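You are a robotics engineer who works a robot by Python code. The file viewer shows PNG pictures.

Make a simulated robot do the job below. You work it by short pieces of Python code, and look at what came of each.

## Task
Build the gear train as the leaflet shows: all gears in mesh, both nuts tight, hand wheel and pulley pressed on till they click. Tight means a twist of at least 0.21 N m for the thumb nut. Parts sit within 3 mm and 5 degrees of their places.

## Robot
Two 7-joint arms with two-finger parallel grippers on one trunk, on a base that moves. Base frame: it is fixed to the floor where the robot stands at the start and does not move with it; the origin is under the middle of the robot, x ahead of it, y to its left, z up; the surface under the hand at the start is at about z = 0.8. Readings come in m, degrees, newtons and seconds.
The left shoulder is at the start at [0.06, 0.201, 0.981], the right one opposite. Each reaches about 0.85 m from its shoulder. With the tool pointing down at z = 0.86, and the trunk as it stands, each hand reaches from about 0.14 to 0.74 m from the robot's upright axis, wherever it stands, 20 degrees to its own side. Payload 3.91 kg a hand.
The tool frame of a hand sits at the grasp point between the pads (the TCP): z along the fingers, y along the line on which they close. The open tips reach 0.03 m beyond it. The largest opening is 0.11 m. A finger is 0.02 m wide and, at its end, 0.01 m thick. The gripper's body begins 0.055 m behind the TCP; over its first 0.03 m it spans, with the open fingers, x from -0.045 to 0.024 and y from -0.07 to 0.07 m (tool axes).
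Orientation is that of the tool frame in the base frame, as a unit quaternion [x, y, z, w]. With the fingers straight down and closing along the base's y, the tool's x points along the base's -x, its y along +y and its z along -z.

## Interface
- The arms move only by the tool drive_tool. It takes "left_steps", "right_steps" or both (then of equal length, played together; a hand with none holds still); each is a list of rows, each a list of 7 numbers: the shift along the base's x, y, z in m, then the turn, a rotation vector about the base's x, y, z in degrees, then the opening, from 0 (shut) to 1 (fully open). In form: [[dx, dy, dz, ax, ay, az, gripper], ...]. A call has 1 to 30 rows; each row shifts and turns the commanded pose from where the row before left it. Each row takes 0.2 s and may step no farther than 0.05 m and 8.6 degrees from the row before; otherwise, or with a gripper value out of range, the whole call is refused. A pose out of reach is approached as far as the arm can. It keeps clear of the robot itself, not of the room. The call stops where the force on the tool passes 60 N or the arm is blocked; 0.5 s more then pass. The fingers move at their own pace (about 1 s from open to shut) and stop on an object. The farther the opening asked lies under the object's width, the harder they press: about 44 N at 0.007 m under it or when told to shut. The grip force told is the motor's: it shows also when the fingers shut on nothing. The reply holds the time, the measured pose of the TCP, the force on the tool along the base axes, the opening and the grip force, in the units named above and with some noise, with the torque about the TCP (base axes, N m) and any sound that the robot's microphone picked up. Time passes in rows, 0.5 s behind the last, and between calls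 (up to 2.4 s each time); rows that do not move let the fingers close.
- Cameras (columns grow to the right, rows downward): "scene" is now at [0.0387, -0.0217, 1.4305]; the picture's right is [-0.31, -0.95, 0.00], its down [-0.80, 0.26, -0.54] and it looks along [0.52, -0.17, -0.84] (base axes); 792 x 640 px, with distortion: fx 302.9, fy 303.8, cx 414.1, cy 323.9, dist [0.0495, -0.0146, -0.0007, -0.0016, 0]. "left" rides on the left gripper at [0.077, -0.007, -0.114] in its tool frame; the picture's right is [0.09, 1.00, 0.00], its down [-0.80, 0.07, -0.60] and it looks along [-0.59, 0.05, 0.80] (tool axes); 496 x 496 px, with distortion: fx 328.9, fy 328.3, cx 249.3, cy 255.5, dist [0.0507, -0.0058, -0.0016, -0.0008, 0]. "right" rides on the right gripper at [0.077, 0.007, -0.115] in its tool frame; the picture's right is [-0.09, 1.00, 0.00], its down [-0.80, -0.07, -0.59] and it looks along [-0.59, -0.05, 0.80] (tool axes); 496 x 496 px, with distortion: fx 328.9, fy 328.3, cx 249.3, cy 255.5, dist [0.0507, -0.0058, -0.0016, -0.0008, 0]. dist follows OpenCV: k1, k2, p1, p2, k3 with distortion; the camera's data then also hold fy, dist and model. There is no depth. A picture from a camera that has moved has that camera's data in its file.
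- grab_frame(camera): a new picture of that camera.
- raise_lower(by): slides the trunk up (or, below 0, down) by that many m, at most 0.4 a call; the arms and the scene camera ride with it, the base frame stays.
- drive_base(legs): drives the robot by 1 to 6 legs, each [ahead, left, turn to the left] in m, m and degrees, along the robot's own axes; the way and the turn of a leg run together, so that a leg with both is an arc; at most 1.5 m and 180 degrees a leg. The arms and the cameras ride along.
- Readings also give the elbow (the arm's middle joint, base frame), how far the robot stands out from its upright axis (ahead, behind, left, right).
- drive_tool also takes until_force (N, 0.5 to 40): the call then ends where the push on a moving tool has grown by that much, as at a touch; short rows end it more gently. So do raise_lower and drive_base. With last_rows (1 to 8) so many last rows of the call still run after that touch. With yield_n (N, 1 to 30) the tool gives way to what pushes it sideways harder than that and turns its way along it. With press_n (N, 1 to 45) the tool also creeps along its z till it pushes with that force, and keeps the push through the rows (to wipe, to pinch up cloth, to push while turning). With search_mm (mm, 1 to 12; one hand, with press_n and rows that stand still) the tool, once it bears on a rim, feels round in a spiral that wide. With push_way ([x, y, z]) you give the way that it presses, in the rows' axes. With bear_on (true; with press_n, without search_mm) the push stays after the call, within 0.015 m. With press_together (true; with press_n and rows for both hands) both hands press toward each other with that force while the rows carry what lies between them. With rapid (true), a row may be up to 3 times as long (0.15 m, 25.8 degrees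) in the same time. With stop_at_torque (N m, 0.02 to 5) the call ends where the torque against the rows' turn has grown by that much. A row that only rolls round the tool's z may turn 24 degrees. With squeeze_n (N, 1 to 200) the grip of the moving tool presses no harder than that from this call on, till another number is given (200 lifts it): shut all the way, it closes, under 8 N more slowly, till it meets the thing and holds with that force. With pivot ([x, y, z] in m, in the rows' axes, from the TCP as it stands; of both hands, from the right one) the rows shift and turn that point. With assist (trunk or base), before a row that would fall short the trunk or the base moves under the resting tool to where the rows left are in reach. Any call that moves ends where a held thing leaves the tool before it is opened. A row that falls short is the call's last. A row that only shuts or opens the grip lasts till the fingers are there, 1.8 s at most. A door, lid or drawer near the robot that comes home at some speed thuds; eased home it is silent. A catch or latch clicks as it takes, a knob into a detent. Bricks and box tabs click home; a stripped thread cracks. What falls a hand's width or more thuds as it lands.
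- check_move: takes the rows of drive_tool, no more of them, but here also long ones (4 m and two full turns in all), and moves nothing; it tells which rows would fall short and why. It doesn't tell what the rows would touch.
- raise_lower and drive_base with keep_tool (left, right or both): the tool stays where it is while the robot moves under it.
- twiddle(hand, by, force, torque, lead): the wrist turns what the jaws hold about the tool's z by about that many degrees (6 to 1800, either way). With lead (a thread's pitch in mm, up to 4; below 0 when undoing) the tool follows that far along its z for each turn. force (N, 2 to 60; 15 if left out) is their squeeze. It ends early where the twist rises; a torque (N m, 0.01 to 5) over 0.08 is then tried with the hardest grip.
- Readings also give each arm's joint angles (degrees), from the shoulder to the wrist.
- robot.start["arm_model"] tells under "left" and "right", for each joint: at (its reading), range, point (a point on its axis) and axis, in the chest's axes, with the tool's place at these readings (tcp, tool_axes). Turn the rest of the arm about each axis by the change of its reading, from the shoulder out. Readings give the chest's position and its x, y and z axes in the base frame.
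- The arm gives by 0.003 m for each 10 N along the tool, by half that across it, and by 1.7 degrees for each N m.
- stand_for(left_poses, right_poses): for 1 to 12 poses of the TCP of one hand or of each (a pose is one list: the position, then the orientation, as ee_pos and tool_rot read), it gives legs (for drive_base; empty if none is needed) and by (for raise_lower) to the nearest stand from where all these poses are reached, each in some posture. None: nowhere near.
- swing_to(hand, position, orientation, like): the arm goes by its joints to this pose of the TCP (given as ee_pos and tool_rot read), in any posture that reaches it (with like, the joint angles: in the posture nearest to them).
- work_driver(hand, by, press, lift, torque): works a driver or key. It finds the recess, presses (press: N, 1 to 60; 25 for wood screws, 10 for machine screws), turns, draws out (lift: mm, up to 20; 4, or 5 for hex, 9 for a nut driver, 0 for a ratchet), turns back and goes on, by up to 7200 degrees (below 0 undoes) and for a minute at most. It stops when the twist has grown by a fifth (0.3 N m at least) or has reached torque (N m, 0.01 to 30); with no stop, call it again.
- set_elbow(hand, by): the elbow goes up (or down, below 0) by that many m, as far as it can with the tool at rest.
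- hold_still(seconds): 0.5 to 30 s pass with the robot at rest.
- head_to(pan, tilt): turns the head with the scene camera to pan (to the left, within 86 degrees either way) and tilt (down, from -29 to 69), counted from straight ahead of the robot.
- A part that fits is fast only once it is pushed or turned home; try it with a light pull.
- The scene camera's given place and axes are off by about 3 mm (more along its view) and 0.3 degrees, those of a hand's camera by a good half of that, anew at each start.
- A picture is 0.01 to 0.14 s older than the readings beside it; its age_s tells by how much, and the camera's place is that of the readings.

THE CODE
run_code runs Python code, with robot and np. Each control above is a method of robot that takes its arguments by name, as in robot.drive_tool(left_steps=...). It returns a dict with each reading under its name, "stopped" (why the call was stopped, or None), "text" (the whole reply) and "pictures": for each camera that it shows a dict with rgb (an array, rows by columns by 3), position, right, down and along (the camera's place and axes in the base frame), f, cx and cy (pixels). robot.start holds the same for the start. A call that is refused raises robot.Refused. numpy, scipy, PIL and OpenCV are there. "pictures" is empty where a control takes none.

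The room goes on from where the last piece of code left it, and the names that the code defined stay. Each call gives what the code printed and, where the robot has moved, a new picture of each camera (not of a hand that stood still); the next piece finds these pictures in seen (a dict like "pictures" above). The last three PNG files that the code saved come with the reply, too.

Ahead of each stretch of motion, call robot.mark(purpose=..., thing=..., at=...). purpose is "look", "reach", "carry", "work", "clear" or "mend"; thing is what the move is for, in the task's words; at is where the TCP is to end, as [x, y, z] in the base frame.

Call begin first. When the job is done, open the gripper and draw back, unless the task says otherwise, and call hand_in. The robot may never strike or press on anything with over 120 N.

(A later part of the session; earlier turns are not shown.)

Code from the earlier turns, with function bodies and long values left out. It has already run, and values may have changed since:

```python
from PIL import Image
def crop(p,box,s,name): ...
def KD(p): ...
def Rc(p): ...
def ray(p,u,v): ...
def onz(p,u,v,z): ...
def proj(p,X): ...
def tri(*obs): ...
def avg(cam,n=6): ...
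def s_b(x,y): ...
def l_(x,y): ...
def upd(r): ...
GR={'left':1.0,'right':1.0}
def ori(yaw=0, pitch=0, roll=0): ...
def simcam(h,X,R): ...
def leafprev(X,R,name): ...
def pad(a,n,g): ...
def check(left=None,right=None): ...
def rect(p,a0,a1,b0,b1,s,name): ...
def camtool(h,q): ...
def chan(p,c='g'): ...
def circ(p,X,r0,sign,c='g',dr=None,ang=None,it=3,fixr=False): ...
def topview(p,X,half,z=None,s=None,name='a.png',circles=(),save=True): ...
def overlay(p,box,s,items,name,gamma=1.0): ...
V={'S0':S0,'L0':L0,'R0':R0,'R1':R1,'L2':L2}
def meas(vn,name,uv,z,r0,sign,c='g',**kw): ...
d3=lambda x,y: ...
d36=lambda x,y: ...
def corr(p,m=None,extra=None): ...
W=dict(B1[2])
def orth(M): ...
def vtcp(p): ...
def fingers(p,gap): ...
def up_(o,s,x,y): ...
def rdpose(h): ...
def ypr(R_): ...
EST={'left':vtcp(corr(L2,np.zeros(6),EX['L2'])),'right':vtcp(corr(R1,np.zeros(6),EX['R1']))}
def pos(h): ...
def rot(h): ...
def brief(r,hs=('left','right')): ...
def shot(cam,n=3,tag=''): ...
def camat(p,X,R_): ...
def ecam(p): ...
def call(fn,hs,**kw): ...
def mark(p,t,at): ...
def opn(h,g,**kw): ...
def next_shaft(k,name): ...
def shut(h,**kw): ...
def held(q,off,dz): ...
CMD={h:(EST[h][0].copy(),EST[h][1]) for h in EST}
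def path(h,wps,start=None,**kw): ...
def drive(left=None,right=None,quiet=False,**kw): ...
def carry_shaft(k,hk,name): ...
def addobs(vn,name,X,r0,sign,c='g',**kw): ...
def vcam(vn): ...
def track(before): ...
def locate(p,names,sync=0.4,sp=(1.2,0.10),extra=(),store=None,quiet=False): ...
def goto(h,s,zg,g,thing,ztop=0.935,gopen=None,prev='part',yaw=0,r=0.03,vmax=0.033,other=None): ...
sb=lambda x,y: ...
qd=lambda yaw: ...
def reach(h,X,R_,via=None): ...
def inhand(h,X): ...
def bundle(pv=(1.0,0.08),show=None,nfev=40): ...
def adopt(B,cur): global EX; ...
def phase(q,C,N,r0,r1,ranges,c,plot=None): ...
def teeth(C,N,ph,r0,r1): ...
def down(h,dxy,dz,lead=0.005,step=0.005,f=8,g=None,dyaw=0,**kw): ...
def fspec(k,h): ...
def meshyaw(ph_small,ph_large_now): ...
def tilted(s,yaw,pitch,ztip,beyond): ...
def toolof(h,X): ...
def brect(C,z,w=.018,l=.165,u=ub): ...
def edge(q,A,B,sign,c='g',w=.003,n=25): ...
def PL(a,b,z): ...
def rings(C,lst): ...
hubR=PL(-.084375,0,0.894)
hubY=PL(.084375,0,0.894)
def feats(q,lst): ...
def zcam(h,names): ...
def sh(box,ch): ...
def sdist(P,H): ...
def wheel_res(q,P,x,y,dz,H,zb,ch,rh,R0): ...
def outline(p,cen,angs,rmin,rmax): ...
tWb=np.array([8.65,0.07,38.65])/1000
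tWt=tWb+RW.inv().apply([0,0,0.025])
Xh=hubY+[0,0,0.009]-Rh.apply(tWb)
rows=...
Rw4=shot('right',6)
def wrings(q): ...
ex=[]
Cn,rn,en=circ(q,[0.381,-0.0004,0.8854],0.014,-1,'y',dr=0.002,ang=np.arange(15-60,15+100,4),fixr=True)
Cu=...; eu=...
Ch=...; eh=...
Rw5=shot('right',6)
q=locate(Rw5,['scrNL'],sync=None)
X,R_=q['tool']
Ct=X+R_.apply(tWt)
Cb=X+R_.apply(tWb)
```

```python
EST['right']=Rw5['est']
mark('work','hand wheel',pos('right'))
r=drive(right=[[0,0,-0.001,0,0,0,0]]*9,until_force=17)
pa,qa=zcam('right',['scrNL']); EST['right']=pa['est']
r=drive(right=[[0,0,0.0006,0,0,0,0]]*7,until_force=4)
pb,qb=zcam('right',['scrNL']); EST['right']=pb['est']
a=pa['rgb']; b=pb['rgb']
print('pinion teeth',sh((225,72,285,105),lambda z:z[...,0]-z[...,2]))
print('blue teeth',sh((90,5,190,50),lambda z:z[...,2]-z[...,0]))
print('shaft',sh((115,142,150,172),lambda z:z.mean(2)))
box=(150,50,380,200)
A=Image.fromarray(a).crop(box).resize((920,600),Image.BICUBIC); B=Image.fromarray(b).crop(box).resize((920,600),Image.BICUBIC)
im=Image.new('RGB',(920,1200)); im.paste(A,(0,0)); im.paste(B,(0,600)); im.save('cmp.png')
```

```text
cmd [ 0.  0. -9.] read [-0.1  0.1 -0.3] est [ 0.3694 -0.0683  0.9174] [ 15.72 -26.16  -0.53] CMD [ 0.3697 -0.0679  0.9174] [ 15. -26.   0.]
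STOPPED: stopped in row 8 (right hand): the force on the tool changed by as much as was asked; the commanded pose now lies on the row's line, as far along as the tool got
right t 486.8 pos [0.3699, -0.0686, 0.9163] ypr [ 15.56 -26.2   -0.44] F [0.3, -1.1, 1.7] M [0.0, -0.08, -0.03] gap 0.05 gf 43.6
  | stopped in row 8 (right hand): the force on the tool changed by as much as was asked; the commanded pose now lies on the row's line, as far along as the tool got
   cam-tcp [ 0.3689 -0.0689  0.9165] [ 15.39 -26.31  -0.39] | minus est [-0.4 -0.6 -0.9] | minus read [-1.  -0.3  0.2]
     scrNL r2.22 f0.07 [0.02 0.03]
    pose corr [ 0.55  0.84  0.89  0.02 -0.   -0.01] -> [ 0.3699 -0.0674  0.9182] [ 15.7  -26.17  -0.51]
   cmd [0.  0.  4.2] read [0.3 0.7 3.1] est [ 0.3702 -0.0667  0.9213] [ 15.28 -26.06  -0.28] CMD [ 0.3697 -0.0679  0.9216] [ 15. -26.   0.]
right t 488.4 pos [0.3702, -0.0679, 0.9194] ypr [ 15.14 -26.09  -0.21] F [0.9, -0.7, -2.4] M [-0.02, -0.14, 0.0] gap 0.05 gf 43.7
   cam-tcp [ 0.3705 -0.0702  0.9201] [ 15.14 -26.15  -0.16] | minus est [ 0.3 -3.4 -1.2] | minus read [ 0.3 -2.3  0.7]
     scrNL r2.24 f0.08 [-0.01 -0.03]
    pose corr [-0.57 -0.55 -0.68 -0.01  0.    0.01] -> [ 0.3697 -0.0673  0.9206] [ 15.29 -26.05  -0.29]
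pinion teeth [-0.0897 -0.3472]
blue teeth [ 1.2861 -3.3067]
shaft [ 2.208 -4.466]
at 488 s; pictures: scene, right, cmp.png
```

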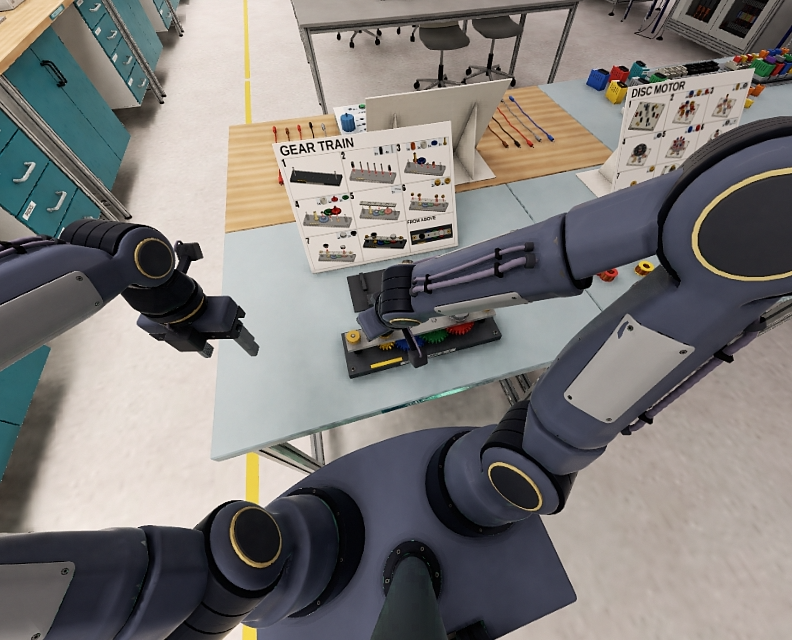

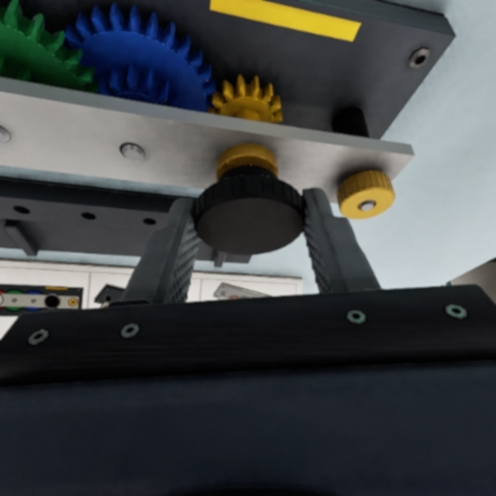

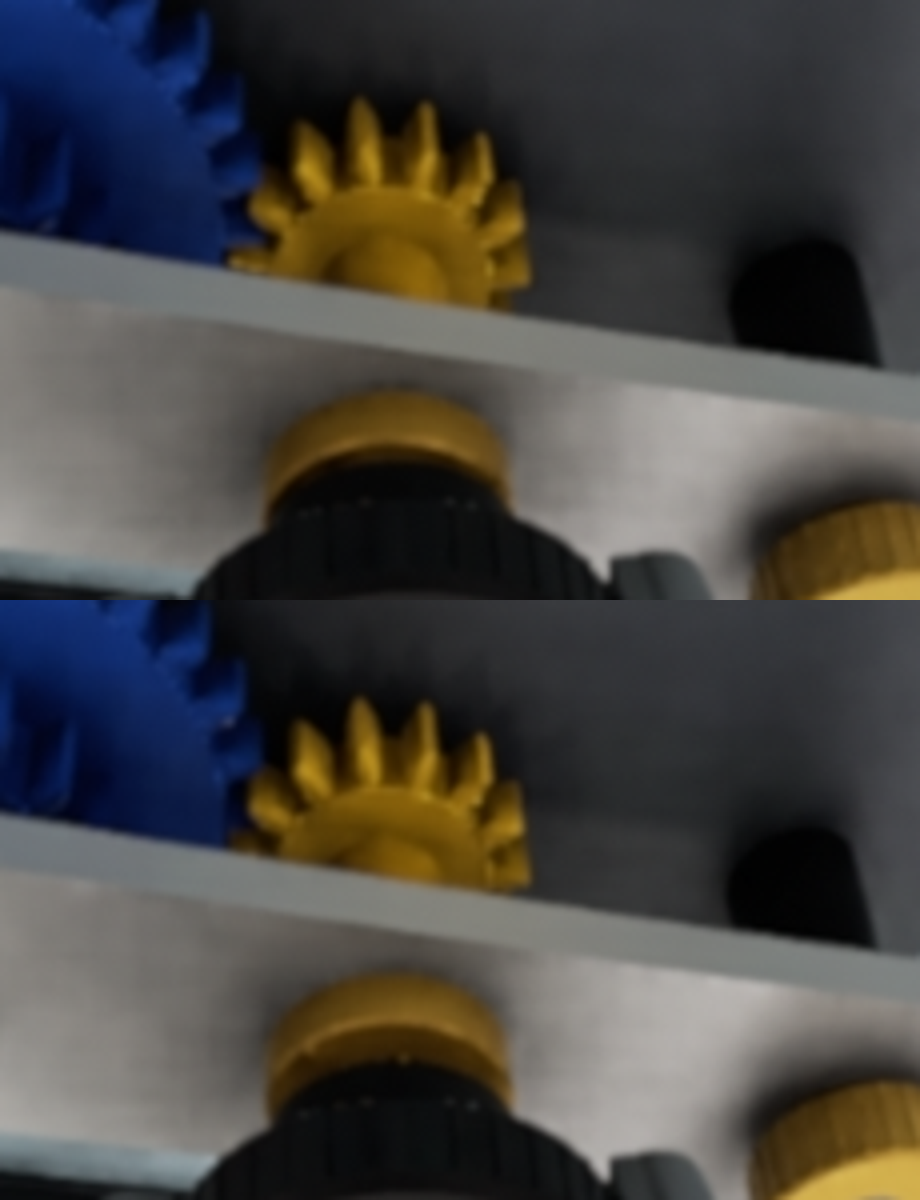

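```python
r=drive(right=[[0,0,-0.001,0,0,0,0]]*8,until_force=4)
pc_,qc=zcam('right',['scrNL']); EST['right']=pc_['est']
print('wheel bottom',qc['tool'][0]+qc['tool'][1].apply(tWb))
a=pa['rgb']; b=pc_['rgb']
print('pinion teeth',sh((225,72,285,105),lambda z:z[...,0]-z[...,2]),'blue teeth',sh((90,5,190,50),lambda z:z[...,2]-z[...,0]))
XR=np.array([0.35,-0.40,1.02]); RR=ori(50,26)
c=CMD['right'][0]; g0=GR['right']; GR['right']=0.56
rowsR=path('right',[([c[0],c[1],0.985],None,0.56),(XR,RR,1.0)],r=0.03,vmax=0.035); 
print(np.round(np.array(rowsR),3)); rr=check(right=rowsR); GR['right']=g0
```

```text
cmd [ 0.  0. -8.] read [-1.4 -0.8 -1.5] est [ 0.3683 -0.0681  0.9191] [ 15.35 -25.97  -0.06] CMD [ 0.3697 -0.0679  0.9191] [ 15. -26.   0.]
STOPPED: stopped in row 6 (right hand): the force on the tool changed by as much as was asked; the commanded pose now lies on the row's line, as far along as the tool got
right t 490.2 pos [0.3688, -0.0687, 0.9179] ypr [ 15.21 -26.     0.03] F [1.5, 0.0, -1.6] M [0.06, -0.09, -0.01] gap 0.05 gf 44.3
  | stopped in row 6 (right hand): the force on the tool changed by as much as was asked; the commanded pose now lies on the row's line, as far along as the tool got
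   cam-tcp [ 0.3693 -0.07    0.9167] [ 15.21 -26.    -0.02] | minus est [ 1.  -1.9 -2.4] | minus read [ 0.5 -1.3 -1.2]
     scrNL r2.24 f0.08 [-0.04  0.  ]
    pose corr [ 0.89 -1.25 -0.33 -0.02 -0.01 -0.  ] -> [ 0.3692 -0.0693  0.9188] [ 15.35 -25.98  -0.08]
wheel bottom [ 0.378  -0.0669  0.8802]
pinion teeth [0.0604 0.1479] blue teeth [1.961  1.8205]
[[ 0.     0.     0.016  0.     0.     0.     0.56 ]
 [-0.    -0.     0.027  0.     0.     0.     0.56 ]
 [-0.001 -0.013  0.021  0.    -0.     1.043  0.573]
 [-0.002 -0.029  0.006 -0.     0.     3.379  0.616]
 [-0.002 -0.032  0.003  0.    -0.     3.379  0.658]
 [-0.002 -0.032  0.003 -0.     0.     3.379  0.701]
 [-0.002 -0.032  0.003  0.    -0.     3.379  0.743]
 [-0.002 -0.032  0.003 -0.     0.     3.379  0.785]
 [-0.002 -0.032  0.003  0.    -0.     3.379  0.828]
 [-0.002 -0.032  0.003 -0.     0.     3.379  0.87 ]
 [-0.002 -0.032  0.003  0.    -0.     3.379  0.913]
 [-0.002 -0.032  0.003 -0.     0.     3.379  0.955]
 [-0.001 -0.022  0.002  0.    -0.     2.365  0.985]
 [-0.001 -0.011  0.001  0.     0.     1.183  1.   ]]
14 rows: every row is in reach
at 490 s; pictures: scene, right
```

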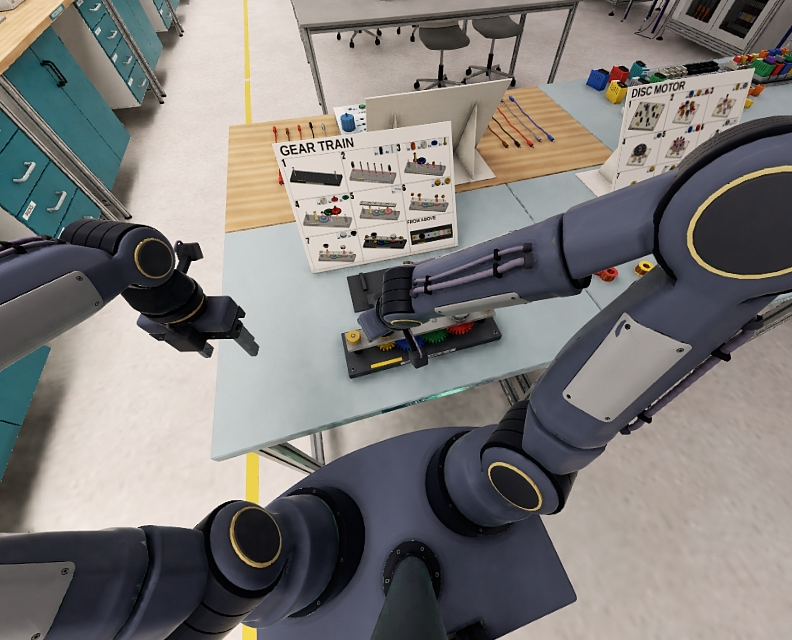

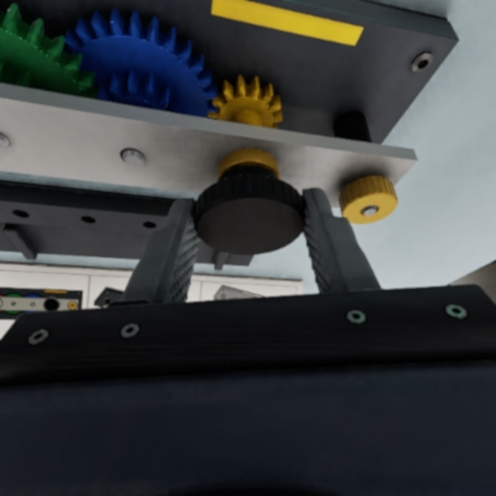

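```python
mark('clear','hand wheel',XR)
r=opn('right',0.56)
Rf0=shot('right',6); crop(Rf0,(0,0,496,290),2,'r0.png')
r=drive(right=rowsR)
Rf=shot('right',8); crop(Rf,(60,0,460,300),2.6,'r.png')
S=shot('scene',8); crop(S,(330,280,520,390),6,'s.png')
```

```text
cmd [0. 0. 0.] read [-0.5 -0.1 -0.5] est [ 0.3687 -0.0694  0.9183] [ 15.35 -25.98  -0.08] CMD [ 0.3697 -0.0679  0.9191] [ 15. -26.   0.]
right t 490.9 pos [0.3683, -0.0688, 0.9174] ypr [ 15.21 -26.     0.03] F [0.07, -0.06, 0.02] M [-0.01, -0.03, 0.03] gap 0.062 gf 0.0
   cam-tcp [ 0.3698 -0.0687  0.9161] [ 15.21 -25.95   0.  ] | minus est [ 1.1  0.7 -2.2] | minus read [ 1.5  0.1 -1.3]
   cmd [ -19.7 -332.1  100.9] read [ -18.9 -333.1   99.8] est [ 0.3499 -0.4012  1.0177] [ 50.24 -26.37  -0.13] CMD [ 0.35 -0.4   1.02] [ 50. -26.   0.]
right t 494.7 pos [0.3494, -0.4019, 1.0172] ypr [ 50.21 -26.37  -0.1 ] F [0.6, 0.4, -0.7] M [0.01, 0.01, -0.05] gap 0.1081 gf 0.0
   cam-tcp [ 0.3496 -0.4039  1.0164] [ 50.12 -26.33  -0.19] | minus est [-0.3 -2.8 -1.3] | minus read [ 0.2 -2.  -0.8]
at 495 s; pictures: scene, right, r0.png, r.png, s.png
```

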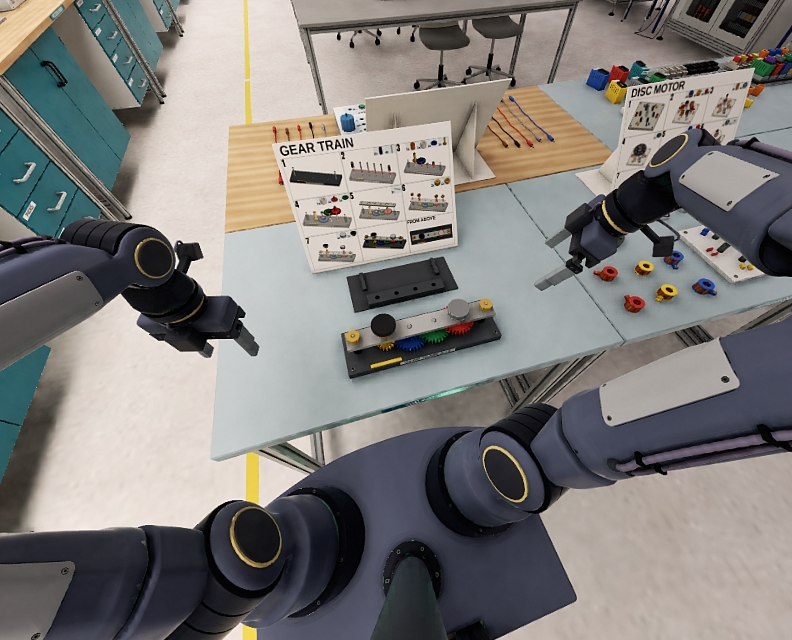

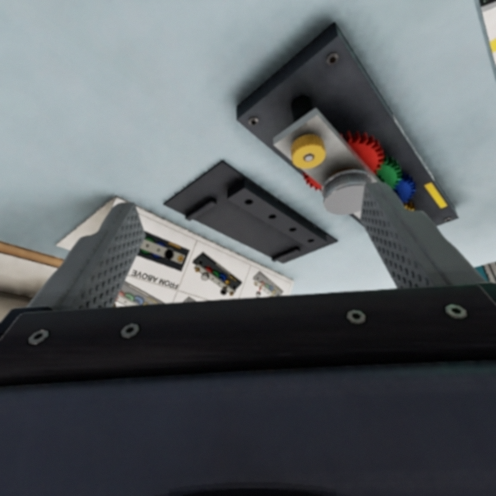

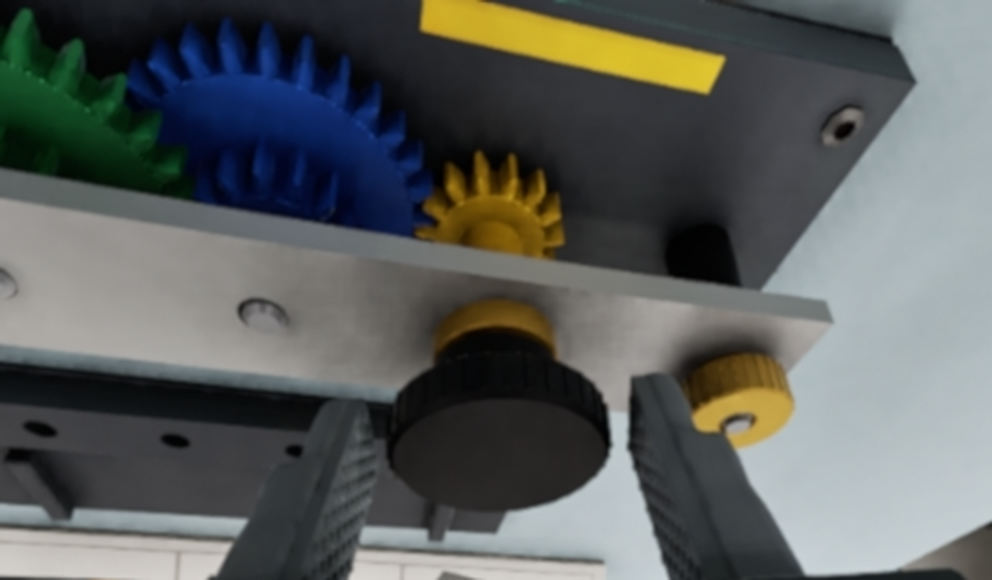

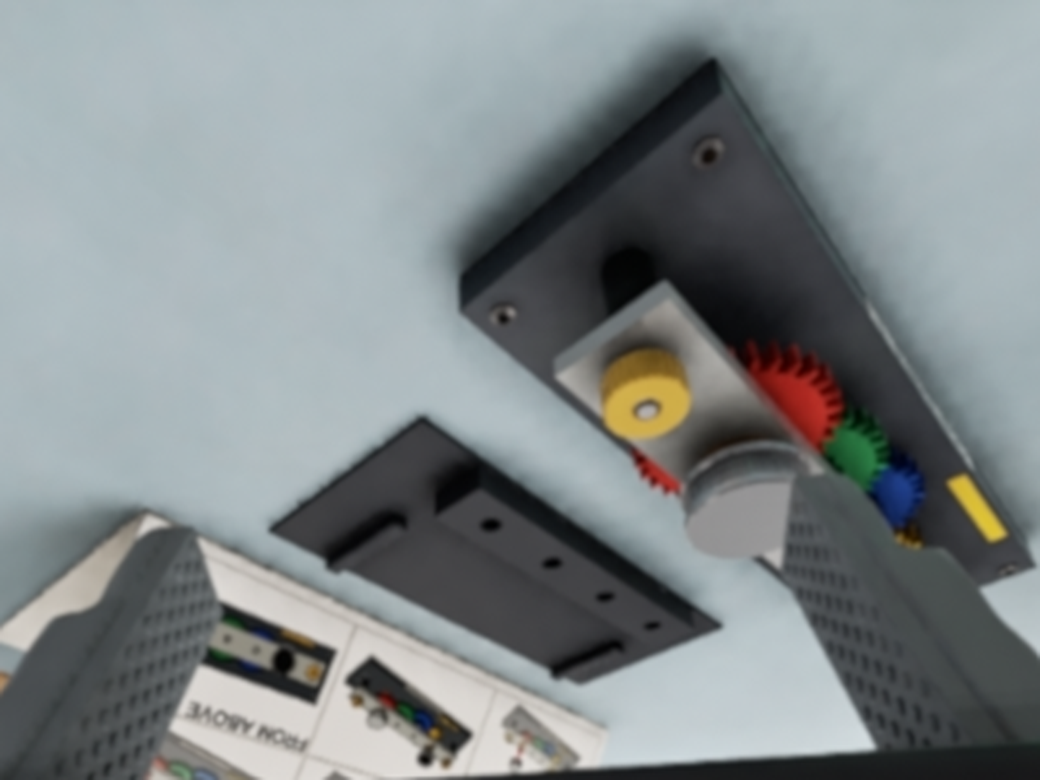

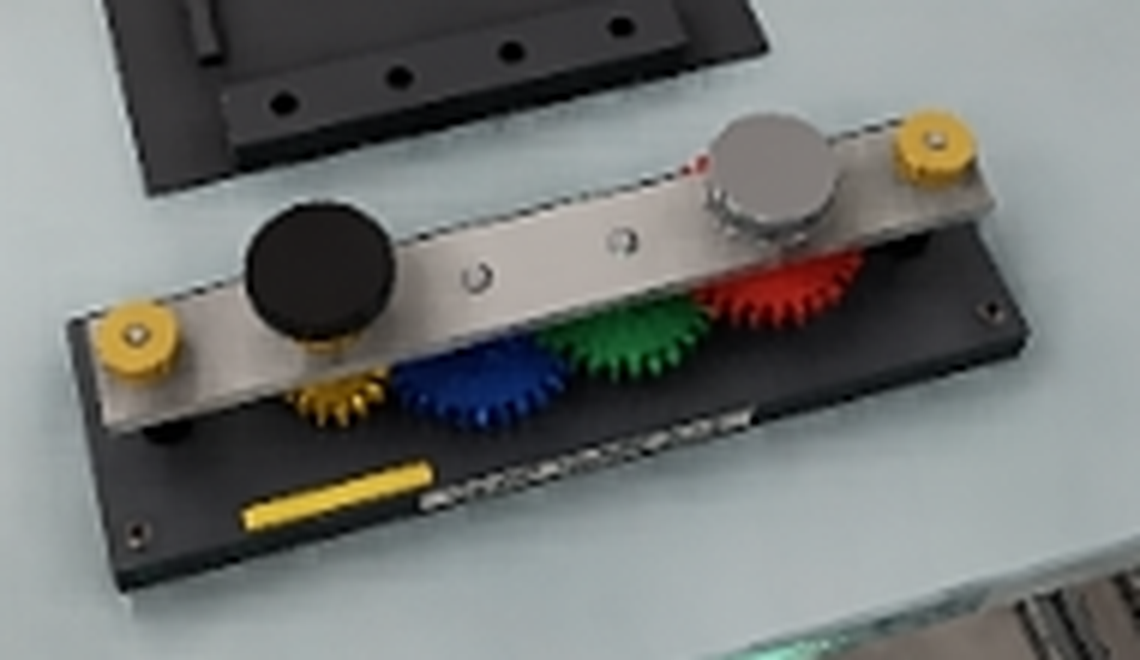

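```python
q=locate(Rf,['scrNR','scrFR'],sync=None)
print(list(V.keys())[:6])
im1=overlay(q,(270,100,420,230),6,rings(hubR,[(0.896,0.0237),(0.8795,0.0237),(0.869,0.0157)])+rings(W['studR'],[(0.8864,0.0028),(0.8854,0.014)]),'r.png',gamma=0.8)
s0=robot.start['pictures']['scene']['rgb']; S0=V['S0']['rgb'] if 'S0' in V else s0
A=Image.fromarray(S0).crop((200,80,792,420)).resize((1184,680),Image.BICUBIC); B=Image.fromarray(S['rgb']).crop((200,80,792,420)).resize((1184,680),Image.BICUBIC)
im=Image.new('RGB',(1184,1360)); im.paste(A,(0,0)); im.paste(B,(0,680)); im.save('cmp.png')
crop(S,(305,215,460,275),8,'leaf.png')
```

```text
scrNR r2.17 f0.04 [ 0.1  -0.03] | scrFR r1.85 f0.08 [-0.14 -0.  ]
    pose corr [-0.61 -1.04 -0.24 -0.03  0.01 -0.01] -> [ 0.3493 -0.4022  1.0175] [ 50.23 -26.34  -0.13]
['S0', 'L0', 'R0', 'R1', 'L2', 'L3']
at 495 s; pictures: r.png, cmp.png, leaf.png
```

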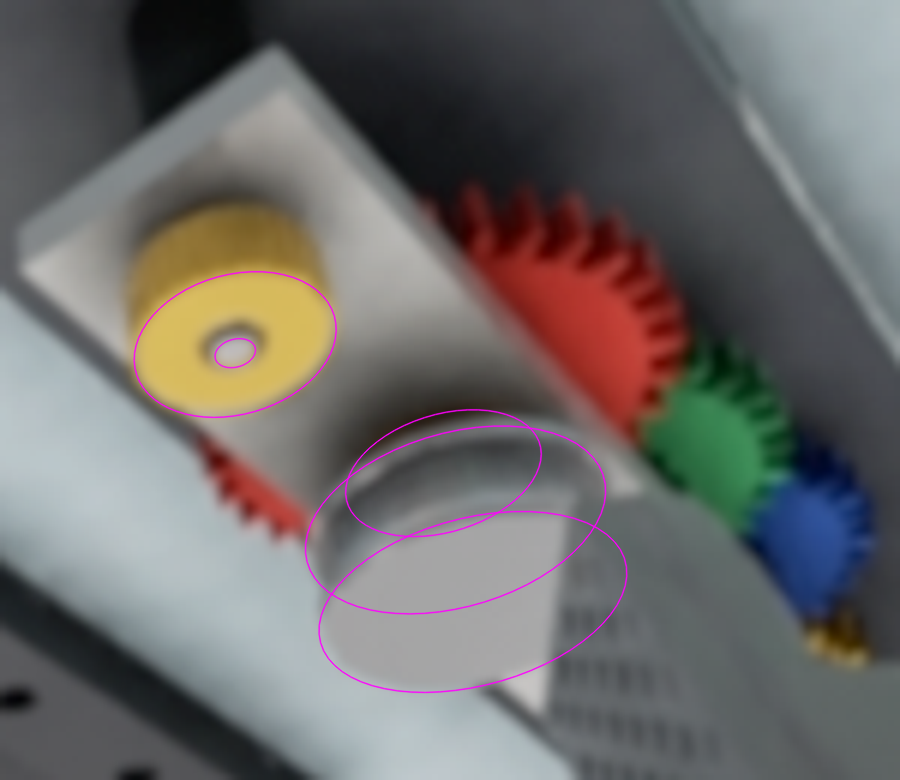

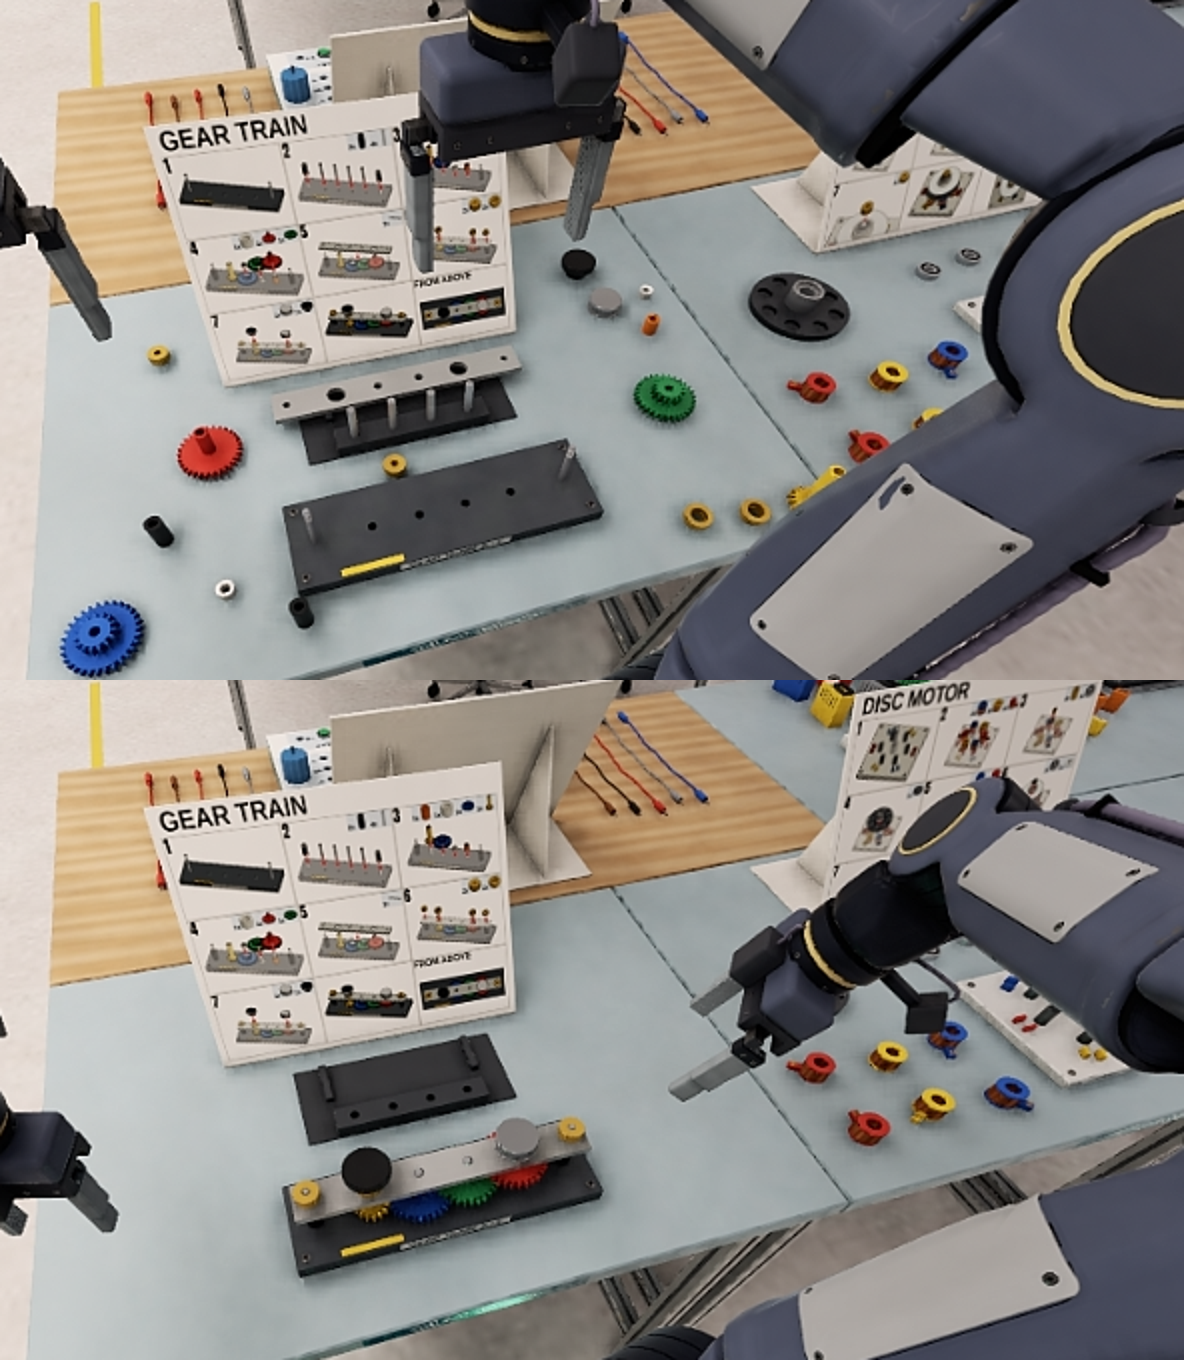

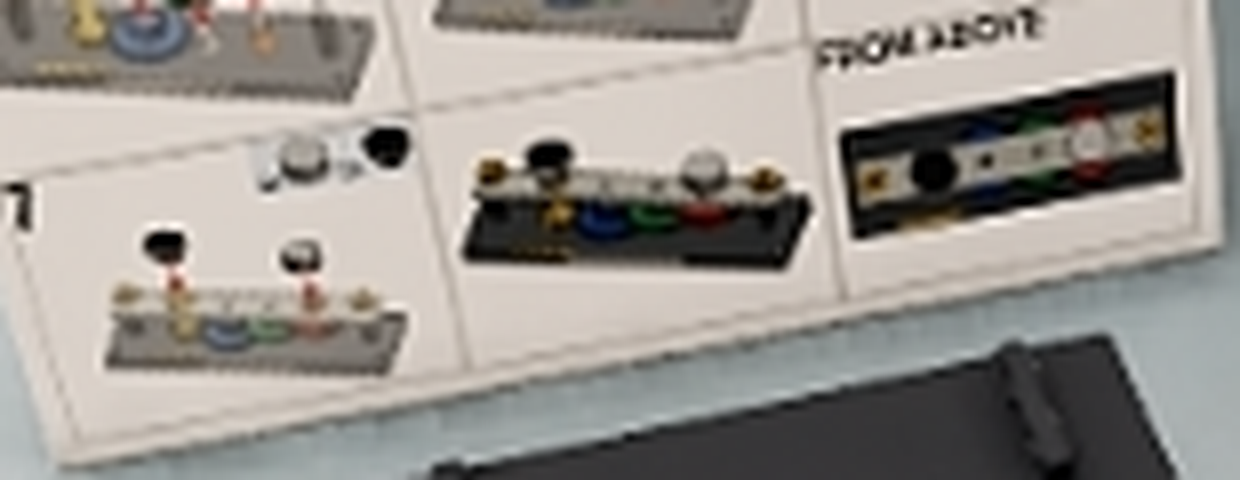

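Request:
hand_in()

```text
Handed in.
```

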